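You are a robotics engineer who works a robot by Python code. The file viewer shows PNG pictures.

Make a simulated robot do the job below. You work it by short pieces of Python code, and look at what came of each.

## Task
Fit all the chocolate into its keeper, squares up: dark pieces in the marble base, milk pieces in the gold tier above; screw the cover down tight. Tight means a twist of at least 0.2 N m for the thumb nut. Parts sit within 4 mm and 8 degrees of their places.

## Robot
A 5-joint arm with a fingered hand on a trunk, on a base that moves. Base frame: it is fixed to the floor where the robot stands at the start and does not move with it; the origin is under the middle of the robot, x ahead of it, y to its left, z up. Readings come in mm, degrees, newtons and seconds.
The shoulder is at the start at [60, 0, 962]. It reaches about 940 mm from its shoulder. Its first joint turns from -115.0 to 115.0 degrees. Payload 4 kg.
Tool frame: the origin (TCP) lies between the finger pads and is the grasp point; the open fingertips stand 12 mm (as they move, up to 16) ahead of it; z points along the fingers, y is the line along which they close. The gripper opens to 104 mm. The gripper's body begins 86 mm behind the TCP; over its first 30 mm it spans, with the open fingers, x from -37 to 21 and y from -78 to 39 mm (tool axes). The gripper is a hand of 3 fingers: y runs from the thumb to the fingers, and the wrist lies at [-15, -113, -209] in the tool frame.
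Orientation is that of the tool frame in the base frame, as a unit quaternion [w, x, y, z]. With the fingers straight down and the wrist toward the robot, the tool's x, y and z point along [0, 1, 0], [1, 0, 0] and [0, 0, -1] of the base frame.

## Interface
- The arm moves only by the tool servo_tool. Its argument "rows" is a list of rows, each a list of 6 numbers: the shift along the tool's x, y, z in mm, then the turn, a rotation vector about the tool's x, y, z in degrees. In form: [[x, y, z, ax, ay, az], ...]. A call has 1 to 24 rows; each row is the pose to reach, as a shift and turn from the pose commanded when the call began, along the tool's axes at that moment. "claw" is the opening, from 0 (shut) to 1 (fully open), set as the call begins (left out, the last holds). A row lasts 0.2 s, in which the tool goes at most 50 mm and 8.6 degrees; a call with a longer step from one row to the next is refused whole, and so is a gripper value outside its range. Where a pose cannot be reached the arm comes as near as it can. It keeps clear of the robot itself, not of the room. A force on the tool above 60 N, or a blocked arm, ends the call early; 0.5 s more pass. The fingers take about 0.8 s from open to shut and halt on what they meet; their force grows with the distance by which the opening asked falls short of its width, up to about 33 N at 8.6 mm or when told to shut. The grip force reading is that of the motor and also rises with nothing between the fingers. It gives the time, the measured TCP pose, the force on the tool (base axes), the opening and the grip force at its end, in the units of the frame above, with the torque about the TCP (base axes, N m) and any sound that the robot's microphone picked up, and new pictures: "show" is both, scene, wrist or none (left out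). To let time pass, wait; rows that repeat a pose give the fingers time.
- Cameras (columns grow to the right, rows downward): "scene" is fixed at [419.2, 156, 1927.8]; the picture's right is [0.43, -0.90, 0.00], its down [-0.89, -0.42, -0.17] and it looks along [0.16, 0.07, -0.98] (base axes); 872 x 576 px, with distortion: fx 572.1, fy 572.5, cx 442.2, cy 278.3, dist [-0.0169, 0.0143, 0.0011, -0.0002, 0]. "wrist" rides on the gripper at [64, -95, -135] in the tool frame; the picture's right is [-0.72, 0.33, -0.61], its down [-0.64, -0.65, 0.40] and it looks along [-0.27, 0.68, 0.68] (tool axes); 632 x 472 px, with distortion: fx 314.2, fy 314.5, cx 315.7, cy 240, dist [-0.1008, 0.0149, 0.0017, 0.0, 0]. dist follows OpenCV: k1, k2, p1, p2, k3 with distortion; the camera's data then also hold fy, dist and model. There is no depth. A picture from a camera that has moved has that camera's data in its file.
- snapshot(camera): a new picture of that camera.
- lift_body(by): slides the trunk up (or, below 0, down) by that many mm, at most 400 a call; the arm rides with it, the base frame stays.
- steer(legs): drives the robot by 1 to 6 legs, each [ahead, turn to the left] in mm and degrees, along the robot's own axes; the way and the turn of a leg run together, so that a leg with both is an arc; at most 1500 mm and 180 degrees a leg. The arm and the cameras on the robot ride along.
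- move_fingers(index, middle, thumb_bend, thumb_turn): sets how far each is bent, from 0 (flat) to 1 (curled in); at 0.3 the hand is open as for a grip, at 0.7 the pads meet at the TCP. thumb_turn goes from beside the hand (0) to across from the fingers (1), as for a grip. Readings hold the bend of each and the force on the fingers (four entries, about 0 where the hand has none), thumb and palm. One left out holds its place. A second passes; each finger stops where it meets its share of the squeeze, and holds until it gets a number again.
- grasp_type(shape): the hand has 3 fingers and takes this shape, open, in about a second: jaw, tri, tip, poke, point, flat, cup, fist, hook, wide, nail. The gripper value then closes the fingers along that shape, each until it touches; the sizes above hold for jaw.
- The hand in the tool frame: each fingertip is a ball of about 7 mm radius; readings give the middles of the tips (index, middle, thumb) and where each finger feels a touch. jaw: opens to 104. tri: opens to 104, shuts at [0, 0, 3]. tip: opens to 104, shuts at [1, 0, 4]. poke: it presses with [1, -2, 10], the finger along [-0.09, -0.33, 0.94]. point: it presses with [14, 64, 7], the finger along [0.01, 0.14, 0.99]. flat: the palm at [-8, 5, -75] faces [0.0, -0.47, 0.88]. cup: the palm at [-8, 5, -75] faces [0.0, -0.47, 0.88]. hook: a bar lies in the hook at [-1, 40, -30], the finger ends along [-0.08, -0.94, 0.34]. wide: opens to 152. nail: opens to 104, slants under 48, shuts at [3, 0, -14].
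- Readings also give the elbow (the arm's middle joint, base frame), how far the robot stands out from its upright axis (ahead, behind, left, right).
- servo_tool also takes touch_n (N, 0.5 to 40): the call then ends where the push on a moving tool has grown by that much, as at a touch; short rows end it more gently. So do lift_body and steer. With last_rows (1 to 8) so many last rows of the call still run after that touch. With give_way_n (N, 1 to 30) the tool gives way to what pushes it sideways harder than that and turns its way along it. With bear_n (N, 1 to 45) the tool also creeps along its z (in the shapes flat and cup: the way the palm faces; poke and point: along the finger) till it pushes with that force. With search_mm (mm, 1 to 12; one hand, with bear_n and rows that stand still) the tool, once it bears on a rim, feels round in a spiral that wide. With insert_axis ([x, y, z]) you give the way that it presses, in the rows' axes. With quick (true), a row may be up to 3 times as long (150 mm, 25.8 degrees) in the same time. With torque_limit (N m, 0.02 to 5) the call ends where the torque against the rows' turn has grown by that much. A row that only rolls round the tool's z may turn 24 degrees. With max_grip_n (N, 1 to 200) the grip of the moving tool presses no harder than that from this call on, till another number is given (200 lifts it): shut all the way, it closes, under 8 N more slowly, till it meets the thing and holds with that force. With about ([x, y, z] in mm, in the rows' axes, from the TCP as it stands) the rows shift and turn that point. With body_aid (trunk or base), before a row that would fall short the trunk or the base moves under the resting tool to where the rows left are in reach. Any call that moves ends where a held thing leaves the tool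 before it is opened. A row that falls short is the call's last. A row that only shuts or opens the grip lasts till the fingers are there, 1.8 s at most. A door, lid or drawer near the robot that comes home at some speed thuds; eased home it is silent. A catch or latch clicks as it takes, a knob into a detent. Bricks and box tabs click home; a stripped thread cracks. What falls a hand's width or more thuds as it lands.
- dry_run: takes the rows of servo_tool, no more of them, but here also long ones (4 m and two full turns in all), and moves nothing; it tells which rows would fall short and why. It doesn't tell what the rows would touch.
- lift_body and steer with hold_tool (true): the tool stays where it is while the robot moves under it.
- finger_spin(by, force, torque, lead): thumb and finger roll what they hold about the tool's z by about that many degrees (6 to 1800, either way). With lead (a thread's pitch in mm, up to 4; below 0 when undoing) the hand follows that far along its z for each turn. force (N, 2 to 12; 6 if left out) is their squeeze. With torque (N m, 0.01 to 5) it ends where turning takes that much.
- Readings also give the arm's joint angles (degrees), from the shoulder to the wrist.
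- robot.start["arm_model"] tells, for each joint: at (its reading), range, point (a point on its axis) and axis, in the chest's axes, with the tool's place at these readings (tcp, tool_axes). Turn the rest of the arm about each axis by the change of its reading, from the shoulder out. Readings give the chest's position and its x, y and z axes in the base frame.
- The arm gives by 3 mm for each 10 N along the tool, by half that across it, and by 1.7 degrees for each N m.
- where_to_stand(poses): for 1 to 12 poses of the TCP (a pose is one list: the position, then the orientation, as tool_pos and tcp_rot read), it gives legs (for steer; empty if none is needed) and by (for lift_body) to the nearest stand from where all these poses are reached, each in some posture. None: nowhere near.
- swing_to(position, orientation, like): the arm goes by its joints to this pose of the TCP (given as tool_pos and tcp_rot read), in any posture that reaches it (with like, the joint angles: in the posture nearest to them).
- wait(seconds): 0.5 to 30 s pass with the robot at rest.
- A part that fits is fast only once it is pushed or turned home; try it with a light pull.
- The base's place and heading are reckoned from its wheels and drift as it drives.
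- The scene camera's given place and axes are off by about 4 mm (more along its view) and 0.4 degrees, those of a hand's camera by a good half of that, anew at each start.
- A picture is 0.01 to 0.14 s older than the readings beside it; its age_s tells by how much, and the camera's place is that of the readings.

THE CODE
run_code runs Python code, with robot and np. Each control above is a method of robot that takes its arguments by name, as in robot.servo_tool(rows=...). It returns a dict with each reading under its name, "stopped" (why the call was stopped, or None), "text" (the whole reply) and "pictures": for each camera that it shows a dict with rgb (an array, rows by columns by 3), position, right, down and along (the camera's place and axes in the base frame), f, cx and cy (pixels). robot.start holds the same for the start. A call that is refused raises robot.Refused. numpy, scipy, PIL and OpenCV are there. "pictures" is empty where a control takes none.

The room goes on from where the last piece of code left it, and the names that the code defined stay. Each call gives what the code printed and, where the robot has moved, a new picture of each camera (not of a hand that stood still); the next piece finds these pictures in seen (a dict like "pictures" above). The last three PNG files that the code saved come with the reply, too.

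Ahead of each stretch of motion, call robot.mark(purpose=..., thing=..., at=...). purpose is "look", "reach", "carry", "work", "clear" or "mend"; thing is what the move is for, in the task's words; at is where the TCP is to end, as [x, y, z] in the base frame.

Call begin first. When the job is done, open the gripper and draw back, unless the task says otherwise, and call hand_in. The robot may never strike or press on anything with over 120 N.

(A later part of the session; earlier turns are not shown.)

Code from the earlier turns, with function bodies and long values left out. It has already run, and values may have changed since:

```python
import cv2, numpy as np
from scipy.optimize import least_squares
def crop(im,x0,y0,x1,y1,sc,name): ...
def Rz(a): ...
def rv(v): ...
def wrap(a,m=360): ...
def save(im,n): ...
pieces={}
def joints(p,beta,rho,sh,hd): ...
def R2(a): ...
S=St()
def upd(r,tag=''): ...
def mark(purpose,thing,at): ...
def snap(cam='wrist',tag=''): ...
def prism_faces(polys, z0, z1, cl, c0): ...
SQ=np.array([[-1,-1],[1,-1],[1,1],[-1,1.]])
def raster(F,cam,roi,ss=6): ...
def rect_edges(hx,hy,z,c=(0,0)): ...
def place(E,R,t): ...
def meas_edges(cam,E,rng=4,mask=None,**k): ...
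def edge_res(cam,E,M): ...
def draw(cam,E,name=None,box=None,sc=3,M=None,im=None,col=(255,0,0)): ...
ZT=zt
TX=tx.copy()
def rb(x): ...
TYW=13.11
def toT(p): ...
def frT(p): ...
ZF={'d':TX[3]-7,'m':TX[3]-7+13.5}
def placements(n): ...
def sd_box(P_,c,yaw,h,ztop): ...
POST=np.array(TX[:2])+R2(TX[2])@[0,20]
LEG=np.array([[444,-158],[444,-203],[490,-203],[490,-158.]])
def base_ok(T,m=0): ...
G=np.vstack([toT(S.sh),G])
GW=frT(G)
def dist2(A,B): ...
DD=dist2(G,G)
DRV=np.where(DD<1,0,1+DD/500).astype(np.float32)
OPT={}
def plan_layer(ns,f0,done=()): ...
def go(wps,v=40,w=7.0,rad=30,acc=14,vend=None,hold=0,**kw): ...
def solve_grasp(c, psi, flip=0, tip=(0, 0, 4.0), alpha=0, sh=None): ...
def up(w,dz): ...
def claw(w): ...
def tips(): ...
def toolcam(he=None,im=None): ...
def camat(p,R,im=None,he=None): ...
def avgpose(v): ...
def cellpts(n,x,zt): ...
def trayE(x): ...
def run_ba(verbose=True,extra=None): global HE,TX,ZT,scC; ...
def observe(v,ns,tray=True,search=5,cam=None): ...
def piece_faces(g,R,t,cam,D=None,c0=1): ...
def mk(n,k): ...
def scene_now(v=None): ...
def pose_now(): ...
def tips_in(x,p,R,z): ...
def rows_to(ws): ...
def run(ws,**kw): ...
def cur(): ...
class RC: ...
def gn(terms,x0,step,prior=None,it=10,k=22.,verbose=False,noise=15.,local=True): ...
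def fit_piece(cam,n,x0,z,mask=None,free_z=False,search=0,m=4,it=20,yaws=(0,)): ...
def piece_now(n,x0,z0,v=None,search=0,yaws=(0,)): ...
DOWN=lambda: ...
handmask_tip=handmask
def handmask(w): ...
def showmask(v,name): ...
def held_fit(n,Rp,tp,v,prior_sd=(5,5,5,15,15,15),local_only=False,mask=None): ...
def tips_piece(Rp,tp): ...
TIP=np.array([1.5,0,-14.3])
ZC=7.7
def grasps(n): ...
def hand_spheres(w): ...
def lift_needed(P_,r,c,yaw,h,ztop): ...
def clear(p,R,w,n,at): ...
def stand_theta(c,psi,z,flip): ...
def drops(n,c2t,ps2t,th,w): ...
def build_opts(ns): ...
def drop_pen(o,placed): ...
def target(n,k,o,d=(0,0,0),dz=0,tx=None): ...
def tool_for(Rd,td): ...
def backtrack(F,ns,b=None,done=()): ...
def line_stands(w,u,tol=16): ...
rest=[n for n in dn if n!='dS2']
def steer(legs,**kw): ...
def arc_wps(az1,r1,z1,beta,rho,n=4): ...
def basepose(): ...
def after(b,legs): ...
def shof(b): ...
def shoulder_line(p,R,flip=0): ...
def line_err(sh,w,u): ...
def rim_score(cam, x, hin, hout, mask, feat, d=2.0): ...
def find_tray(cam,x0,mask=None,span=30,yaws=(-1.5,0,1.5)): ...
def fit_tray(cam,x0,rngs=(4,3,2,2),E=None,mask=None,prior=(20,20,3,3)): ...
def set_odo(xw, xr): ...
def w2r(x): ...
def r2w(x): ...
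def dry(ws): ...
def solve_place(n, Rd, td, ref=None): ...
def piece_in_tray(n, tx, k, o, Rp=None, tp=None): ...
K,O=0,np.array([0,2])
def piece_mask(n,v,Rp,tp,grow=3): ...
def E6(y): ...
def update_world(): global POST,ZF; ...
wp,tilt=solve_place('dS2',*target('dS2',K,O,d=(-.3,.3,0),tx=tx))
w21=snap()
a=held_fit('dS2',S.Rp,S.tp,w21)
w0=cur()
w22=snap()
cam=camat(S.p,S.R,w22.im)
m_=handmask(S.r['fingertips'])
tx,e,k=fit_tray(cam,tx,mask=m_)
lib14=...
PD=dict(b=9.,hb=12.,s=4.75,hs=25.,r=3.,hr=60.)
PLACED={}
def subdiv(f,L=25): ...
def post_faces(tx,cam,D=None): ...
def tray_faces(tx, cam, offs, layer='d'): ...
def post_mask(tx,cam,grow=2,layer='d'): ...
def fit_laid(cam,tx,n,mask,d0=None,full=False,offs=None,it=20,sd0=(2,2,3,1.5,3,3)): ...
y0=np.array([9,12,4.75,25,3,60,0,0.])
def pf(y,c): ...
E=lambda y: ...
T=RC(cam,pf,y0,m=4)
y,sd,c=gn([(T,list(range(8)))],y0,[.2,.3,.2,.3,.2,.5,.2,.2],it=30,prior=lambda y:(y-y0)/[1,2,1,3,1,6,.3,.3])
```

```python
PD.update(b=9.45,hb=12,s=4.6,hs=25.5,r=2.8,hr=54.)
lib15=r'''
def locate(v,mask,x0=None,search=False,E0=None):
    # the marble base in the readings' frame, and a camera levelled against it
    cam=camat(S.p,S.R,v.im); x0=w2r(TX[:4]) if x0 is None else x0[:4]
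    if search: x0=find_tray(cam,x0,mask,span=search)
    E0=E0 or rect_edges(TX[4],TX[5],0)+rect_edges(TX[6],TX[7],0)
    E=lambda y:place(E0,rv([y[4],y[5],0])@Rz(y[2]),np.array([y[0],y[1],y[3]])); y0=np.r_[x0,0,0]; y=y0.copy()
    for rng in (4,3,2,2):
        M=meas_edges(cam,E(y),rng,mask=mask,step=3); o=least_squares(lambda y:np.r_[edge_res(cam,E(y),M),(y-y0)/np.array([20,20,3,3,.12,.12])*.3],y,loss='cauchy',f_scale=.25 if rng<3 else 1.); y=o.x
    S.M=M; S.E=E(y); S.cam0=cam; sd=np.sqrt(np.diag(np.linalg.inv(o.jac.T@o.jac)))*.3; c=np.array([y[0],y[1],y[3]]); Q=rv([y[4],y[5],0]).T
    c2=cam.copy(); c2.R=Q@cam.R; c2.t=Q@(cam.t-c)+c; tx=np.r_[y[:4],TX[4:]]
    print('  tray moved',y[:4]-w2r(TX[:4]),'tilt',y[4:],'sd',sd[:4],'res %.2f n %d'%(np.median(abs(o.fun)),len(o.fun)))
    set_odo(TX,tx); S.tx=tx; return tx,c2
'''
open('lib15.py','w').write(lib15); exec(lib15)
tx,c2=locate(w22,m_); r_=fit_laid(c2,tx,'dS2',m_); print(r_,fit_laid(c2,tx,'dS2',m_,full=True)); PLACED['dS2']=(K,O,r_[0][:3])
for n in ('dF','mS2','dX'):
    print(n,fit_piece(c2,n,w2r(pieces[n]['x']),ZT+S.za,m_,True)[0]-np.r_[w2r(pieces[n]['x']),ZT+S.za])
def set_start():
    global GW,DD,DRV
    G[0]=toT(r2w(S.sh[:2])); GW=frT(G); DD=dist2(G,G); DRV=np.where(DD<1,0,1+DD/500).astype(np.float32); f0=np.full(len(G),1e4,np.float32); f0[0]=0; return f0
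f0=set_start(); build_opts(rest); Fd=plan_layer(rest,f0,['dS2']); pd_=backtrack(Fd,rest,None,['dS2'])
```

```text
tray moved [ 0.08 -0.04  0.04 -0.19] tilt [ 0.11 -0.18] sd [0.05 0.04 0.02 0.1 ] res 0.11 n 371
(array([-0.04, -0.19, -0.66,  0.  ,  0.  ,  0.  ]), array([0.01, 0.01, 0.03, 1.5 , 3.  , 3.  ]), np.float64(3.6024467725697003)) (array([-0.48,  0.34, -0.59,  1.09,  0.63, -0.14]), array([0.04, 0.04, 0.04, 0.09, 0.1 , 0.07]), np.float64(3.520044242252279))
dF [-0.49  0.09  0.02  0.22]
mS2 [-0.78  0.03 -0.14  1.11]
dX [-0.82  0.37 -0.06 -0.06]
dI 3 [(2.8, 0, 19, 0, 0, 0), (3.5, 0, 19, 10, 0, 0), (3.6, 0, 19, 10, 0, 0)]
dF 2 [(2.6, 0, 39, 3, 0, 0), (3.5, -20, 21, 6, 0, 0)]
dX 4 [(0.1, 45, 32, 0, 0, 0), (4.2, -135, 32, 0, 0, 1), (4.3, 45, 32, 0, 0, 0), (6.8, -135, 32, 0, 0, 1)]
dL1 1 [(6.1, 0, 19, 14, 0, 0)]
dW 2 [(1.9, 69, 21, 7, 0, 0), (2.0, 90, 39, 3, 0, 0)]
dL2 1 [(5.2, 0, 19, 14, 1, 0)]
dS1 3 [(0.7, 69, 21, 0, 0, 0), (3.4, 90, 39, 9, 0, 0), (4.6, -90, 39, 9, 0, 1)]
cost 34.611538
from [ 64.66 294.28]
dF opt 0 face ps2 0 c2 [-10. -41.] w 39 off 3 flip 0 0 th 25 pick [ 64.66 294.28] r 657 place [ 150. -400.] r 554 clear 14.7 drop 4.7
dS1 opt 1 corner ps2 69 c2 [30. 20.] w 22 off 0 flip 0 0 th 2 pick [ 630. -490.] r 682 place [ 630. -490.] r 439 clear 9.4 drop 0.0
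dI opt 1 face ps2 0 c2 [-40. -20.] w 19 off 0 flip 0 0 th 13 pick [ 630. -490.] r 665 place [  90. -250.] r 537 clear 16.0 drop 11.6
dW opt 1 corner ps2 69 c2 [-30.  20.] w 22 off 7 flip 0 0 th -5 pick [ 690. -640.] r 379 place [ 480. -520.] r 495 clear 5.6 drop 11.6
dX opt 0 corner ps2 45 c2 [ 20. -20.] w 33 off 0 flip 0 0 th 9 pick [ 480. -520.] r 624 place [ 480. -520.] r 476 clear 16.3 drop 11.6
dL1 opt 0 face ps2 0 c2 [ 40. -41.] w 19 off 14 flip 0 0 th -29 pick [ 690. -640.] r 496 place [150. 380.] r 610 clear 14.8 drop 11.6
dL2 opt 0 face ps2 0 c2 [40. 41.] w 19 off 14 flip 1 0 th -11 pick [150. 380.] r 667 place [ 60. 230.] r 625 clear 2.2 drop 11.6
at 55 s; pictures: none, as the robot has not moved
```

```python
lib16=r'''
ALPHA=-0.9
def grip_pose(n,g,x,flip=0):
    c=np.r_[x[:2]+R2(x[2])@g['c'],x[3]+ZC]; return solve_grasp(c,x[2]+g['dir'],flip,tip=TIP+[0,-.3,0],alpha=ALPHA)
def open_for(g): return claw(min(g['w']+9,47))
def see_piece(n,search=3,yaws=(0,)):
    v=snap(); x0=w2r(np.r_[pieces[n]['x'],ZT]); x,c=piece_now(n,x0,x0[3],v,search,yaws); print('  seen',n,x-x0,'res %.1f'%c,'tips',tips_in(x,S.p,S.R,x[3])[[0,2]].ravel()); save(S.T.pic(S.fx,4),'b.png'); S.x=x; return x
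def touch_down(wg,press=.8):
    w0=cur(); top=up(wg,2.5); h=w0[2]-top[2]; n=max(2,int(np.ceil(h/5.)))
    ws=[]
    for t in np.arange(1,n+1)/n:
        w=w0+(top-w0)*min(1,t*1.7); w[2]=w0[2]-h*t; ws.append(w)
    ws+=[up(wg,d) for d in np.arange(1.7,-3.2,-.8)]; ws.append(up(ws[-1],-press))
    r=robot.servo_tool(rows=rows_to(ws),touch_n=2.0,last_rows=1); upd(r,'touch'); print('  touch at %.1f'%(S.p[2]-wg[2]),r['force'],r['finger forces'],r.get('touch'),(r['stopped'] or '')[:30])
def close(n,grip=8,rows=3):
    r=robot.servo_tool(rows=[[0.]*6]*rows,claw=0,max_grip_n=grip,bear_n=3,insert_axis=DOWN()); upd(r,'close'); print('  closed',r['time_s'],r['width'],r['finger_force'],r['finger forces'],r.get('touch'),r.get('mean force'),r['stopped'])
    v=snap(); x,c=piece_now(n,S.x,S.x[3],v,2); S.Rp=S.R.T@Rz(x[2]); S.tp=S.R.T@(np.array([x[0],x[1],x[3]])-S.p); print('  moved',x-S.x,'tips',tips_in(x,S.p,S.R,x[3])[[0,2]].ravel())
def see_held(n,v=None,**k):
    v=v or snap(); a=held_fit(n,S.Rp,S.tp,v,**k); S.Rp,S.tp=a[:2]; print('  held shift',a[2],'res %.1f'%a[4],'tips',tips_piece(S.Rp,S.tp)[[0,2]].ravel(),S.r['finger forces'][0::4],S.r.get('touch')); save(S.T.pic(S.fx,4),'b.png'); return v
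'''
open('lib16.py','w').write(lib16); exec(lib16)
n='dF'; op=OPT[n][0]; g=op['g']; K,O=op['k'],op['o']; print(g,K,O)
wg,th=grip_pose(n,g,w2r(np.r_[pieces[n]['x'],ZT])); print(wg,th,joints(wg[:3],wg[3],wg[4],S.sh,S.hd))
mark('reach','dark chocolate F piece',wg)
go([up(wg,75),up(wg,14)],v=40,w=8,rad=35,claw=open_for(g))
x=see_piece(n)
```

```text
{'c': array([ 10., -21.]), 'dir': 0, 'w': 39.0, 'off': np.float64(3.0), 'kind': 'face'} 0 [-1 -1]
[790.46 411.85 794.67  44.44  37.19] 25.03757560183821 [-106.34   69.31   51.87   14.38   37.19]
t 57.8 p [791.2, 412.2, 807.8] az 5.3 b 44.2 rho 37.1 oop 0.00 F [-0.6, 0.2, 0.6] w 47.1 ff 0.0 stop None base [1.7, 366.4, -100.9] ch [3.8, 363.2, 1042.7]
  seen dF [-1.11 -0.61 -0.03  0.48] res 3.8 tips [ 42.69 -19.38  20.35 -19.71 -20.02  20.14]
at 58 s; pictures: scene, wrist, b.png
```

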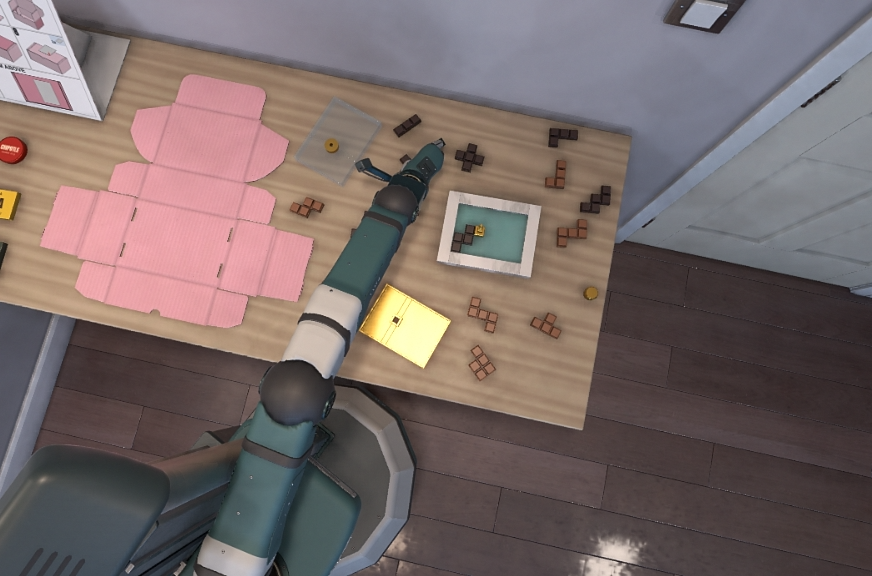

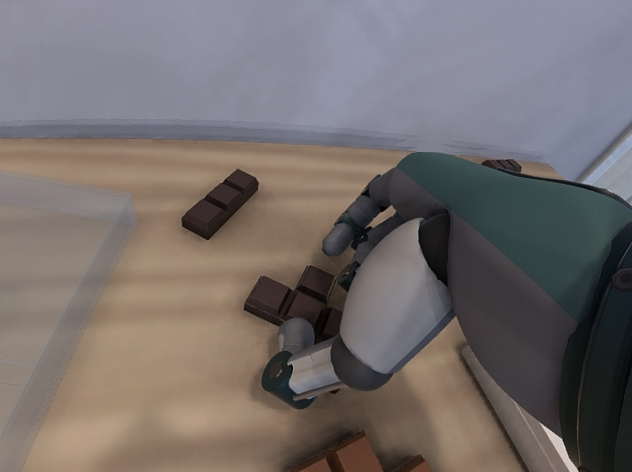

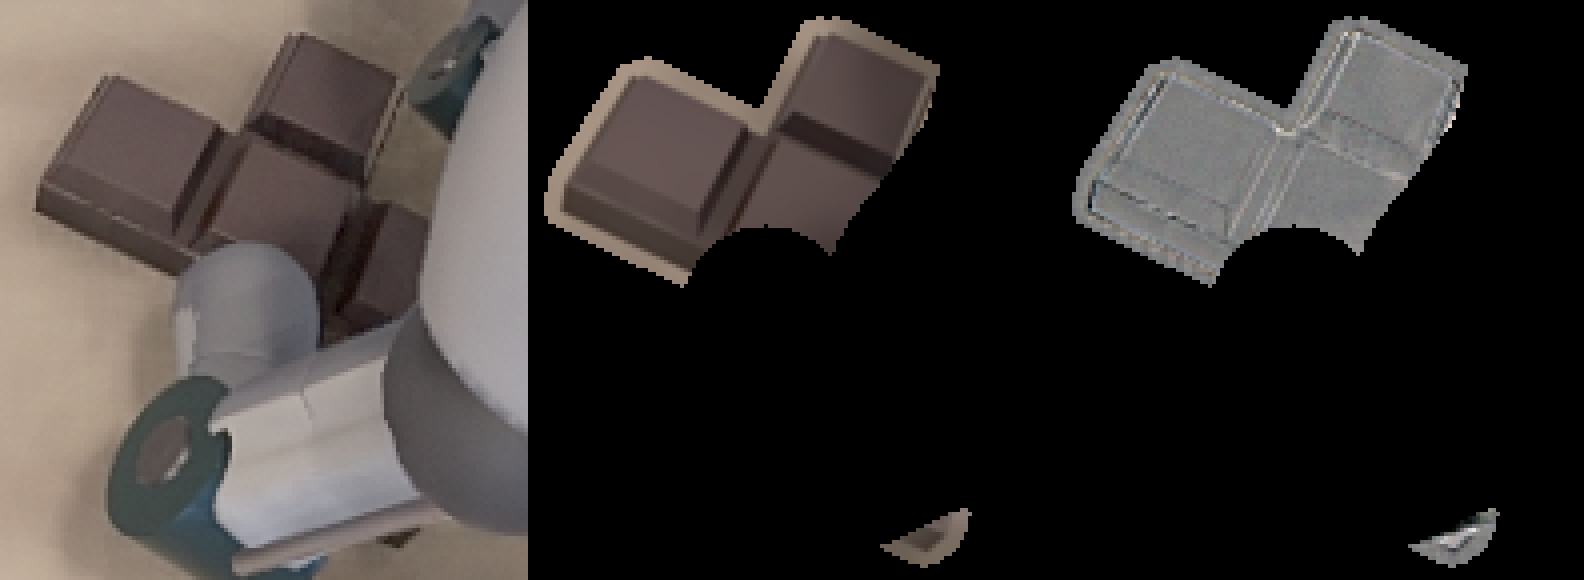

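```python
g=dict(g); g['c']=np.array([10,-20.]); wg,th=grip_pose(n,g,x)
mark('reach','dark chocolate F piece',wg)
touch_down(wg); close(n,8)
```

```text
touch at 0.7 [0.6, 0.4, 1.4] [0.0, 0.0, 0.0, 0.0, 1.3, 0.0] [None, None, [-2.9, -25.8, -6.1]] 
  closed 62.0 35.0 7.6 [7.4, 0.0, 0.1, 0.0, 9.5, 0.0] [[0.0, 18.7, -10.7], None, [-0.4, -22.0, -9.2]] [-0.7, -0.09, 2.82] None
  moved [-2.55  0.48  2.43 -0.44] tips [ 35.13 -21.13   8.03 -14.43 -19.23   7.1 ]
at 62 s; pictures: scene, wrist
```

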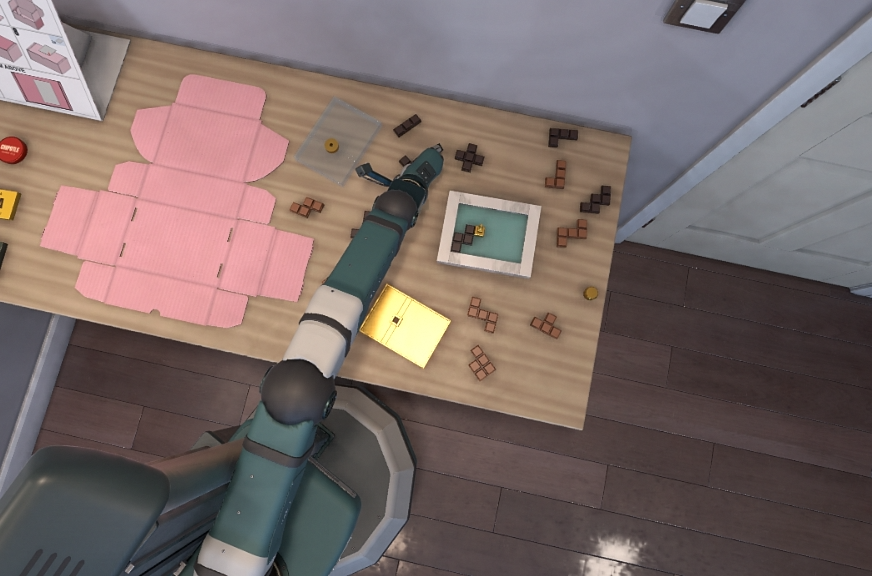

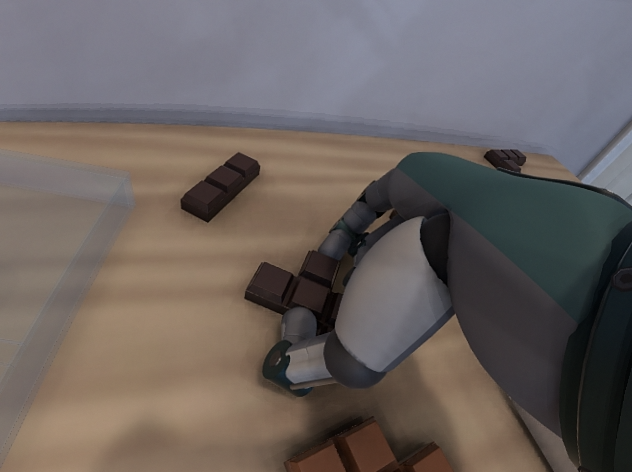

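```python
lib17=r'''
def base_clear(B):
    # B: base poses in the table's frame; margins to table edge, legs and wall
    T=B[...,:2]; out=[np.min(np.linalg.norm(T[...,None,:]-np.vstack([LEG,[[945,-203]]]),axis=-1),-1)-315,1030-T[...,0]-335]
    a=np.radians(B[...,2])
    for px,py in ((150,205),(150,-205),(-130,230),(-130,-230),(-230,90),(-230,-90),(0,235),(0,-235)):
        x=T[...,0]+px*np.cos(a)-py*np.sin(a); y=T[...,1]+px*np.sin(a)+py*np.cos(a); dx=414-x; dy=-225-y
        out.append(np.where((dx>0)&(dy>0),np.hypot(dx,dy),np.maximum(dx,dy))-30)
    return np.min(out,0)
def trace(b,legs,m=10):
    out=[]
    for d,a in legs:
        t=np.arange(1,m+1)/m; c=d*t*np.sinc(a*t/360); h=np.radians(b[2]+a*t/2); B=np.c_[b[0]+c*np.cos(h),b[1]+c*np.sin(h),b[2]+a*t]; out.append(B); b=B[-1]
    return np.vstack(out)
def baseT(): b=r2w(basepose()); return np.r_[toT(b[:2]),b[2]-TYW]
def plan_legs(goal,nmax=2,hand=None,tries=30,carry=True,b0=None,seed=0):
    # goal(b) -> residuals for the end pose b in the table's frame; hand: TCP in the base's own axes
    b0=baseT() if b0 is None else b0; hand=R2(-S.hd)@(S.p[:2]-basepose()[:2]) if hand is None else hand; rs=np.random.RandomState(seed); best=[]
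    def res(x):
        L=x.reshape(-1,2)*[100,20]; B=trace(b0,L); a=np.radians(B[:,2]); H=B[:,:2]+np.c_[hand[0]*np.cos(a)-hand[1]*np.sin(a),hand[0]*np.sin(a)+hand[1]*np.cos(a)]
        off=np.hypot(np.maximum(430-H[:,0],0),np.maximum(-210-H[:,1],0))
        return np.r_[goal(B[-1]),np.minimum(base_clear(B),0)/2,np.maximum(H[:,0]-945,0)/4,off/(500 if carry else 3000),np.sqrt(np.hypot(L[:,0],20)/600),np.sqrt(np.hypot(L[:,1],5)/120)]
    for n in range(1,nmax+1):
        c=[least_squares(res,rs.randn(2*n)*np.tile([4,2.5],n),max_nfev=80) for i in range(tries if n>1 else 8)]; o=min(c,key=lambda o:o.cost)
        best.append((2*o.cost+.5*n,o.x.reshape(-1,2)*[100,20],goal(trace(b0,o.x.reshape(-1,2)*[100,20])[-1])))
    for c,L,gr in best:
        B=trace(b0,L); print('  cost %.1f'%c,L.round(0).tolist(),'end',B[-1],'sh',shof(B[-1]),'goal',gr,'clear %.0f'%base_clear(B).min())
    return min(best,key=lambda x:x[0])[1]
def line_goal(p,R,flip=0,want=None,rmax=670,rmin=330,extra=None,relmax=100,ww=120):
    # p, R: tool pose in the map
    w,u=shoulder_line(p,R,flip); wT=toT(w[:2]); uT=toT(u); az=np.degrees(np.arctan2(uT[1],uT[0]))
    def goal(b):
        sh=shof(b); e,r=line_err(sh,wT,uT); rel=wrap(az-b[2]); out=[e*5,max(r-rmax,0)/4,max(rmin-r,0)/4,max(rel-relmax,0)/1.5,max(-100-rel,0)/1.5]
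        if want is not None: out+=list((sh-want)/ww)
        if extra: out+=list(extra(b))
        return np.array(out)
    return goal
'''
open('lib17.py','w').write(lib17); exec(lib17)
ALPHA=-0.5
mark('carry','dark chocolate F piece',up(cur(),105))
w0=cur(); go([up(w0,105)],v=30,acc=7)
v=see_held(n); crop(v.im,220,210,400,410,4,'a.png')
p,R=tool_for(*target(n,K,O)); L=plan_legs(line_goal(p,R,want=[150,-400]))
```

```text
t 63.9 p [788.6, 411.3, 897.8] az 5.2 b 44.5 rho 37.2 oop 0.15 F [-0.4, 0.4, -0.3] w 34.4 ff 8.0 stop None base [1.7, 366.4, -100.9] ch [3.9, 363.2, 1042.7]
  held shift [-0.16  0.11  0.68 -1.49  0.94 -0.7 ] res 4.0 tips [ 35.04 -21.26   8.03 -14.52 -19.36   8.53] [6.8, 6.8] [[-0.1, 18.6, -11.0], None, [-0.7, -20.3, -12.4]]
  cost 2.2 [[703.0, 53.0]] end [ 106.83 -328.76  -61.92] sh [ 135.07 -381.7 ] goal [ 0.    0.    0.    0.    0.   -0.12  0.15] clear 45
  cost 2.6 [[91.0, 18.0], [589.0, 26.0]] end [ 124.95 -319.88  -71.32] sh [ 144.17 -376.72] goal [ 0.    0.    0.    0.01  0.   -0.05  0.19] clear 25
at 64 s; pictures: scene, wrist, b.png, a.png
```

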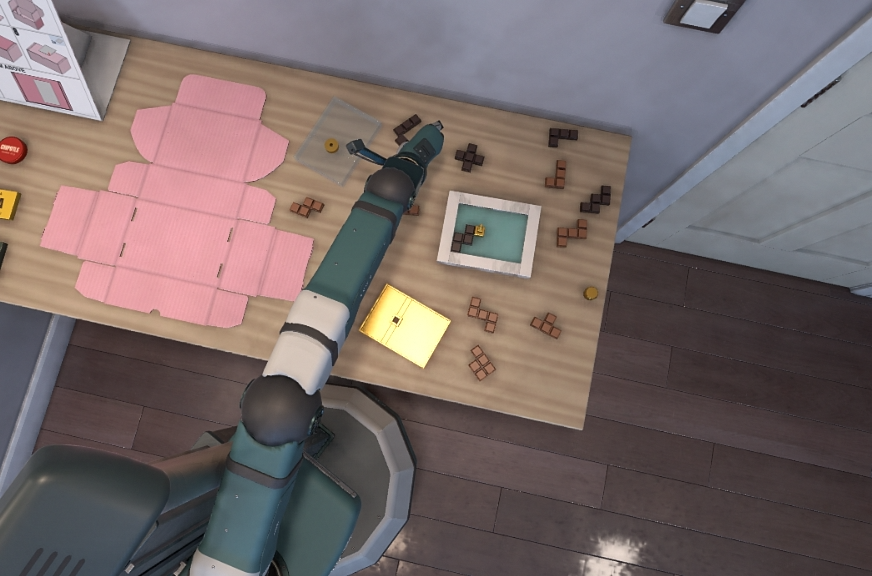

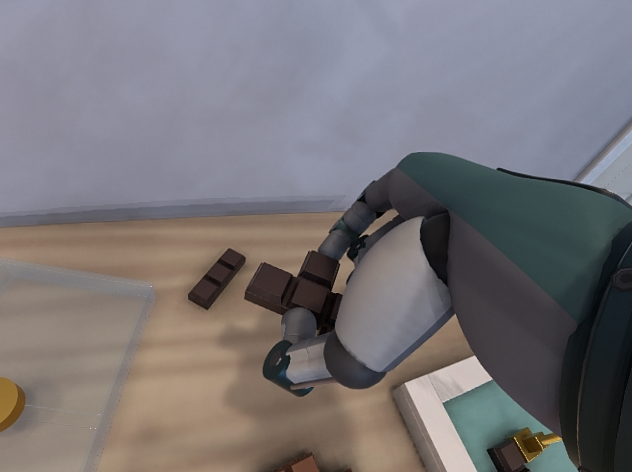

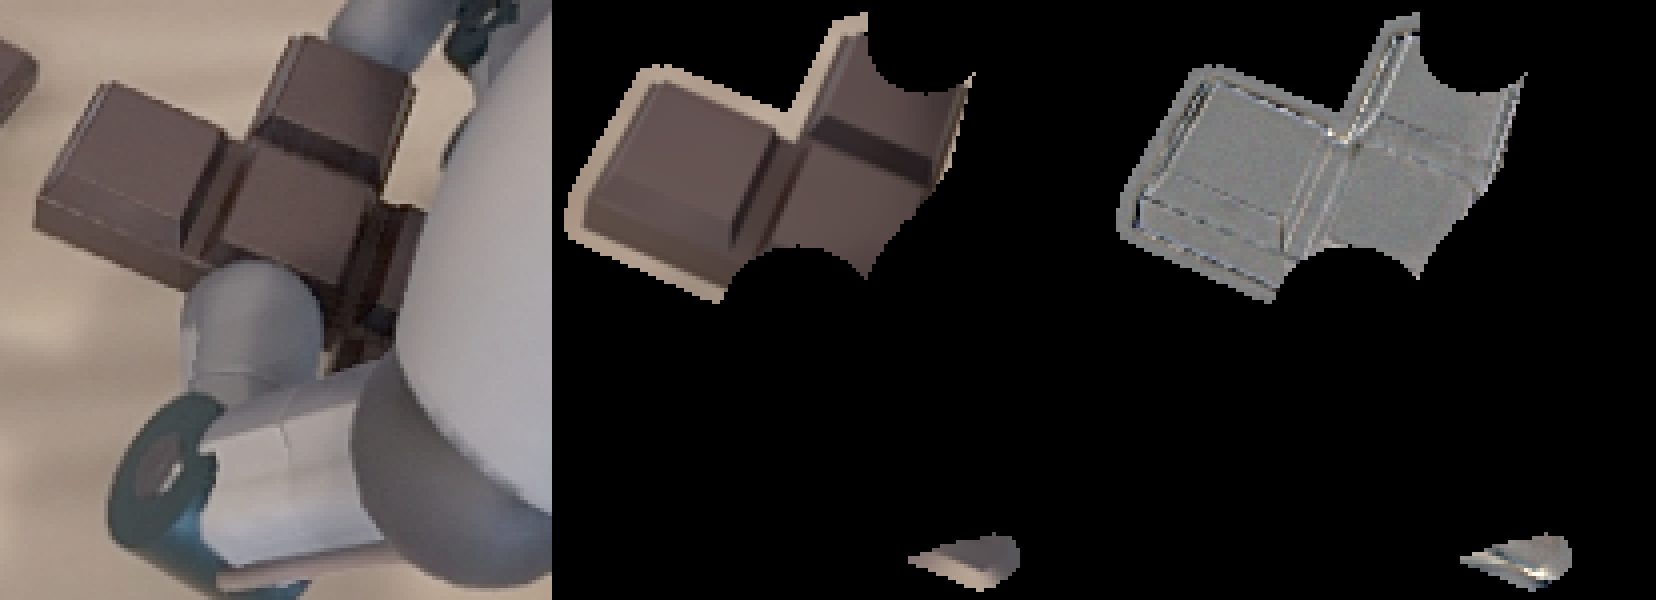

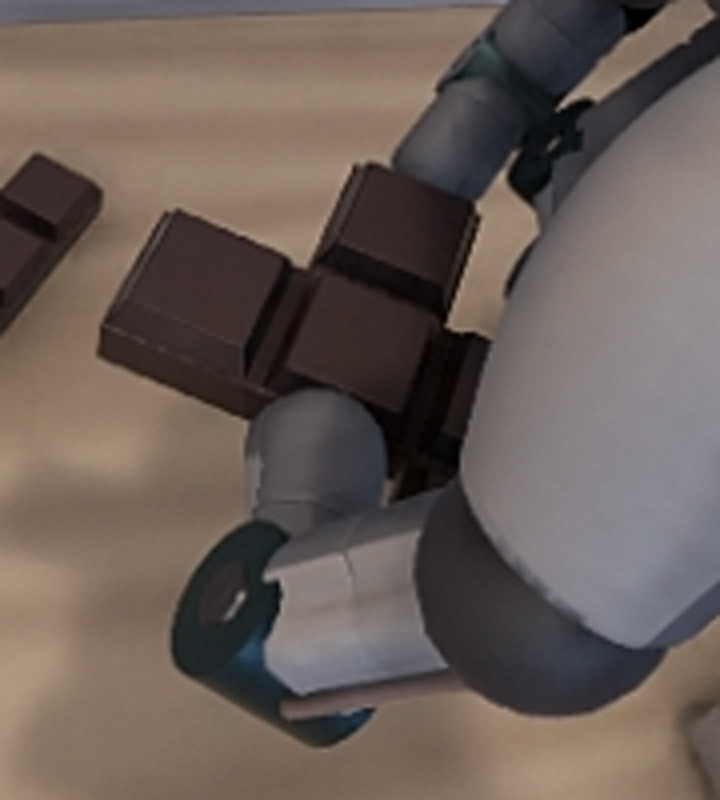

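```python
src=open('lib11.py').read().replace('handmask_tip=handmask\n','').replace("seg(mp+[0,2,-6],(0,-24,-80),15,19)","seg(mp+[-2,0,-7],(-2,-26,-80),12.5,15)").replace("seg(ip+[4,0,0],ip-[5,0,0],10.5,10.5)","seg(ip+[2,-1,-1],ip-[5,1,1],10,10)").replace("seg(t[1]+[0,14,8],t[1]+[0,30,4],10,10)","seg(t[1]+[0,14,6],t[1]+[0,30,2],9,9)")
exec(src); showmask(v,'c.png')
mark('carry','dark chocolate F piece',w2r(p[:2]).tolist()+[p[2]])
steer(L)
v=see_held(n); m_=handmask(S.r['fingertips'])&piece_mask(n,v,S.Rp,S.tp)
tx,c2=locate(v,m_,search=30); draw(S.cam0,S.E,'a.png',None,2,S.M)
wp,tilt=solve_place(n,*target(n,K,O,tx=tx)); print(wp,tilt,joints(wp[:3],wp[3],wp[4],S.sh,S.hd),baseT())
```

```text
t 68.2 p [623.4, 350.3, 899.0] az 57.2 b 44.6 rho 37.3 oop 0.07 F [0.4, 0.1, 0.3] w 34.6 ff 8.6 stop None base [176.0, -295.2, -49.0] ch [176.3, -298.5, 1041.5]
  held shift [ 0.25 -0.04 -0.21  0.25 -0.12  0.08] res 4.4 tips [ 35.07 -21.42   7.84 -14.49 -19.49   8.12] [6.4, 6.3] [[0.2, 18.9, -12.4], None, [-0.2, -20.4, -11.8]]
  tray moved [  3.58 -15.6   -0.11  -2.04] tilt [ 0.   -0.01] sd [0.3  0.16 0.07 0.56] res 0.04 n 86
[724.39 155.66 811.56  42.83  35.98] -0.8698252856712403 [-90.98  51.79  83.25   2.12  35.98] [  95.75 -320.53  -63.28]
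at 68 s; pictures: scene, wrist, c.png, b.png, a.png
```

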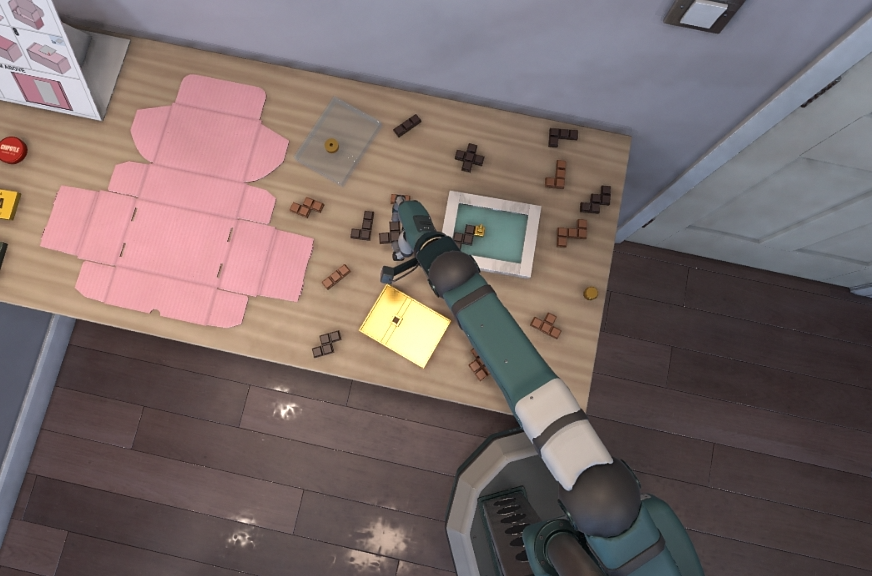

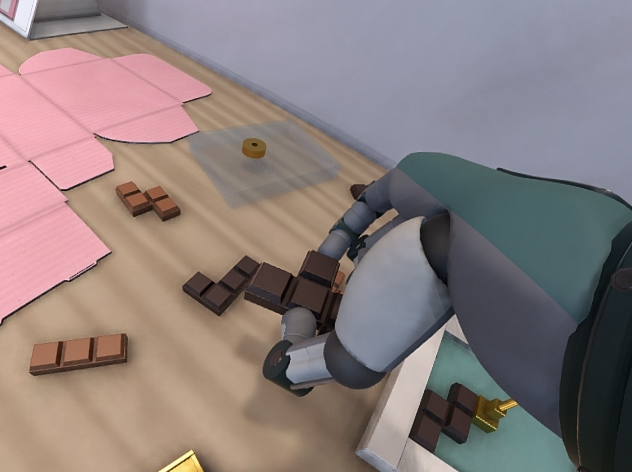

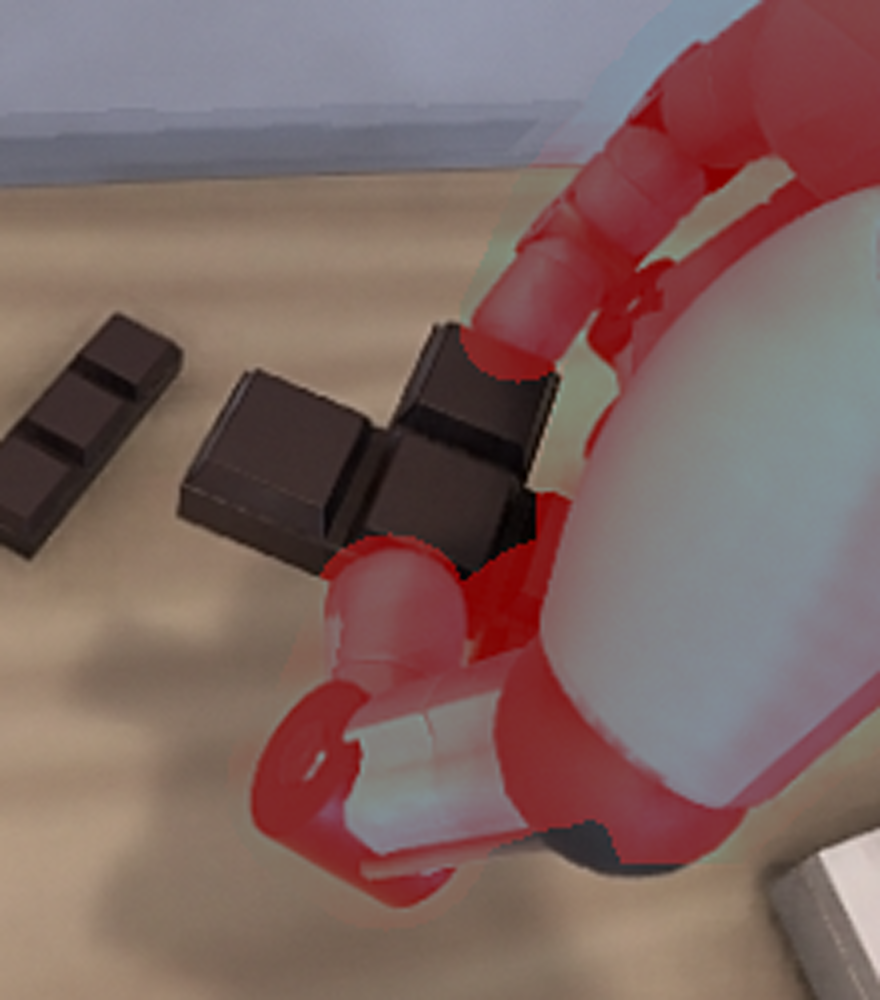

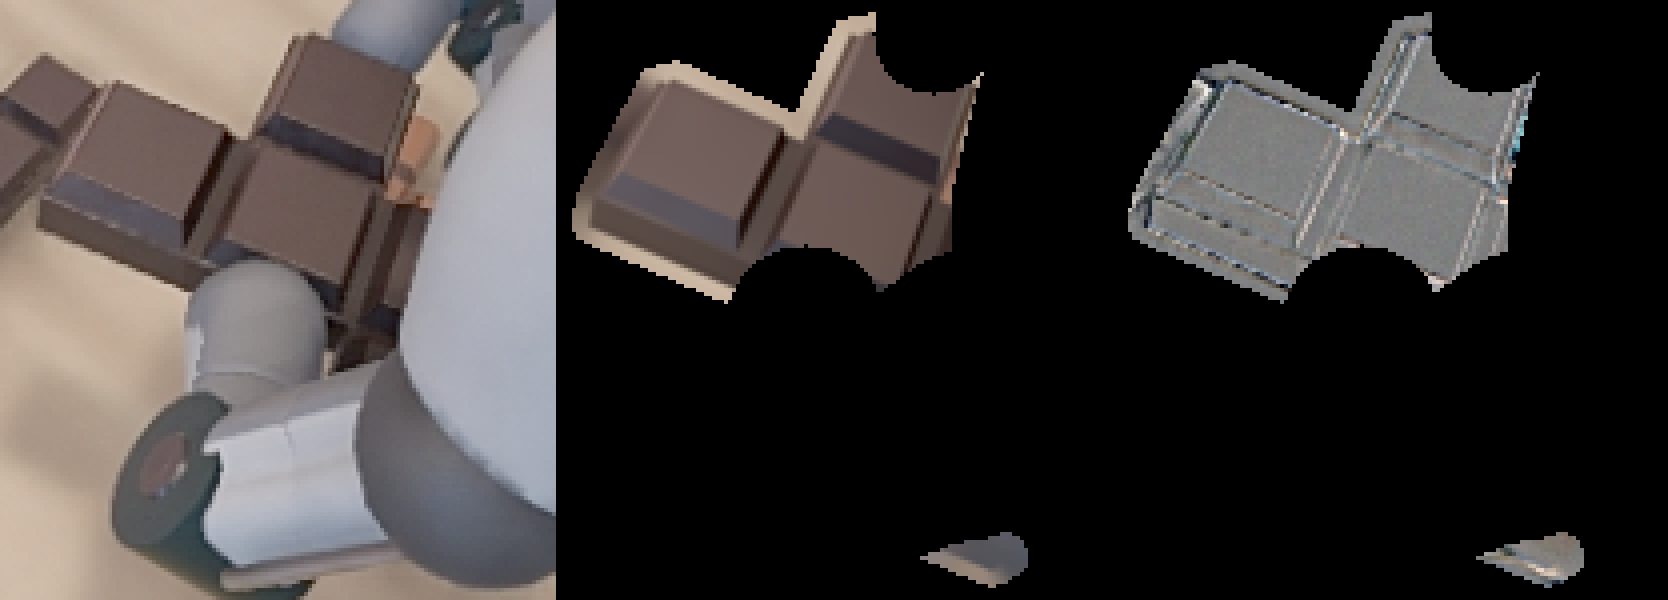

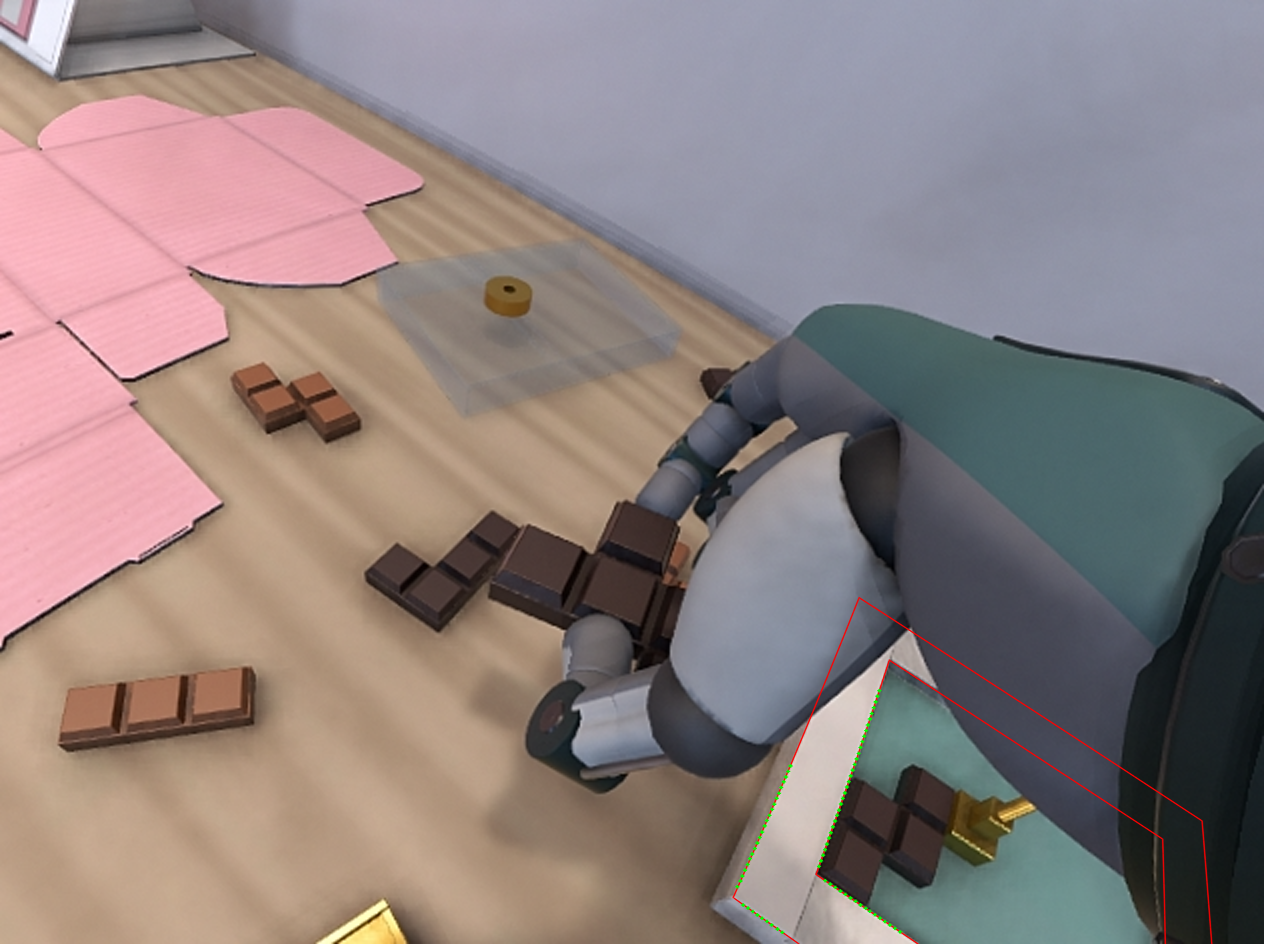

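```python
lib18=r'''
def handmask(w,held=None):
    t=np.array(w)
    if t[0][2]>-6: return handmask_tip(w)
    c=toolcam(); m=np.zeros((472,632),np.uint8); k=(31+t[2][1])/15.   # 0 open, 1 on a single square
    def seg(a,b,r0,r1):
        for s in np.linspace(0,1,8):
            X=np.array(a)*(1-s)+np.array(b)*s; p=c.proj(X); cv2.circle(m,tuple(int(round(v)) for v in p),int(np.ceil((r0*(1-s)+r1*s)*c.f/((X-c.t)@c.R[:,2])+1.5)),1,-1)
    i=t[0]; th=t[2]; d=i+[1,18,-6]
    seg(i,d,7.6,8.5); seg(d,(2,d[1]+12,-42),9,10); seg((2,d[1]+12,-42),(4,50,-70),10,11)
    cv2.fillPoly(m,[np.array([(350,235),(339,262),(336,290),(360,290),(380,230)])],1)
    if held is not None: m[cv2.erode(held.astype(np.uint8),np.ones((5,5),np.uint8))>0]=0
    sx=-4*k; sy=-5*k
    cv2.fillPoly(m,[np.array([(632,200),(500,160),(408,146),(388,168),(366,190),(372+sx,232),(350+sx,268+sy),(339+sx,298+sy),(335+sx,332+sy),(355,385),(388,385),(455,325),(480,400),(560,472),(632,472)]).round().astype(np.int32)],1)
    cv2.circle(m,(int(round(360+sx*1.3)),int(round(359+sy))),35,1,-1)
    ip=th+[-1,-22,-5]; seg(th,ip,8.1,8.6); seg(ip+[2,-1,-1],ip-[5,1,1],10,10)
    p=c.proj(ip+[-2,0,0]); q=np.array([360+sx*1.3,358+sy]); u=(q-p)/np.linalg.norm(q-p); nn=np.array([-u[1],u[0]])
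    cv2.fillPoly(m,[np.array([p+24*nn,q+28*nn,q-25*nn,p-23*nn]).round().astype(np.int32)],1)
    return m==0
def held_sil(n,Rp,tp):
    c=toolcam(); return raster(piece_faces(pieces[n]['g'],Rp,tp,c),c,(0,0,632,472),1)>0
def see_held(n,v=None,extra=None,**k):
    v=v or snap(); m=handmask(S.r['fingertips'],held_sil(n,S.Rp,S.tp))
    if extra is not None: m&=extra
    a=held_fit(n,S.Rp,S.tp,v,mask=m,**k); S.Rp,S.tp=a[:2]; print('  held shift',a[2],'res %.1f'%a[4],'tips',tips_piece(S.Rp,S.tp)[[0,2]].ravel(),S.r['finger forces'][0::4],S.r.get('touch')); save(S.T.pic(S.fx,4),'b.png'); return v
def see_place(n,search=0,**k):
    v=see_held(n,**k); S.m=handmask(S.r['fingertips'])&piece_mask(n,v,S.Rp,S.tp); tx,S.c2=locate(v,S.m,search=search); S.v=v
    print('  in tray',piece_in_tray(n,tx,K,O)); return tx
'''
open('lib18.py','w').write(lib18); exec(lib18)
mark('carry','dark chocolate F piece',wp)
go([up(wp,86),up(wp,17)],v=40,rad=25,acc=10)
tx=see_place(n,search=6,local_only=True); draw(S.cam0,S.E,'a.png',(100,100,500,472),3,S.M); showmask(S.v,'c.png')
```

```text
t 70.8 p [723.9, 156.7, 829.1] az 41.9 b 42.6 rho 35.8 oop 0.03 F [0.3, -0.2, -0.6] w 34.6 ff 8.0 stop None base [176.0, -295.2, -48.9] ch [176.5, -298.5, 1041.5]
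  held shift [-0.24  0.57  0.55  0.02 -0.73  0.01] res 4.1 tips [ 34.5  -21.41   8.47 -15.06 -19.48   8.72] [6.3, 6.3] [[0.9, 19.0, -12.8], None, [-0.3, -19.7, -11.7]]
  tray moved [-0.92  0.64 -0.05  0.97] tilt [-0.03 -0.22] sd [0.02 0.05 0.02 0.04] res 0.10 n 455
  in tray (array([ 1.17,  0.09, 16.06]), array([-1.67, -0.19,  0.28]), (np.float64(15.052333045125351), np.float64(16.838226919744898)))
at 71 s; pictures: scene, wrist, b.png, a.png, c.png
```

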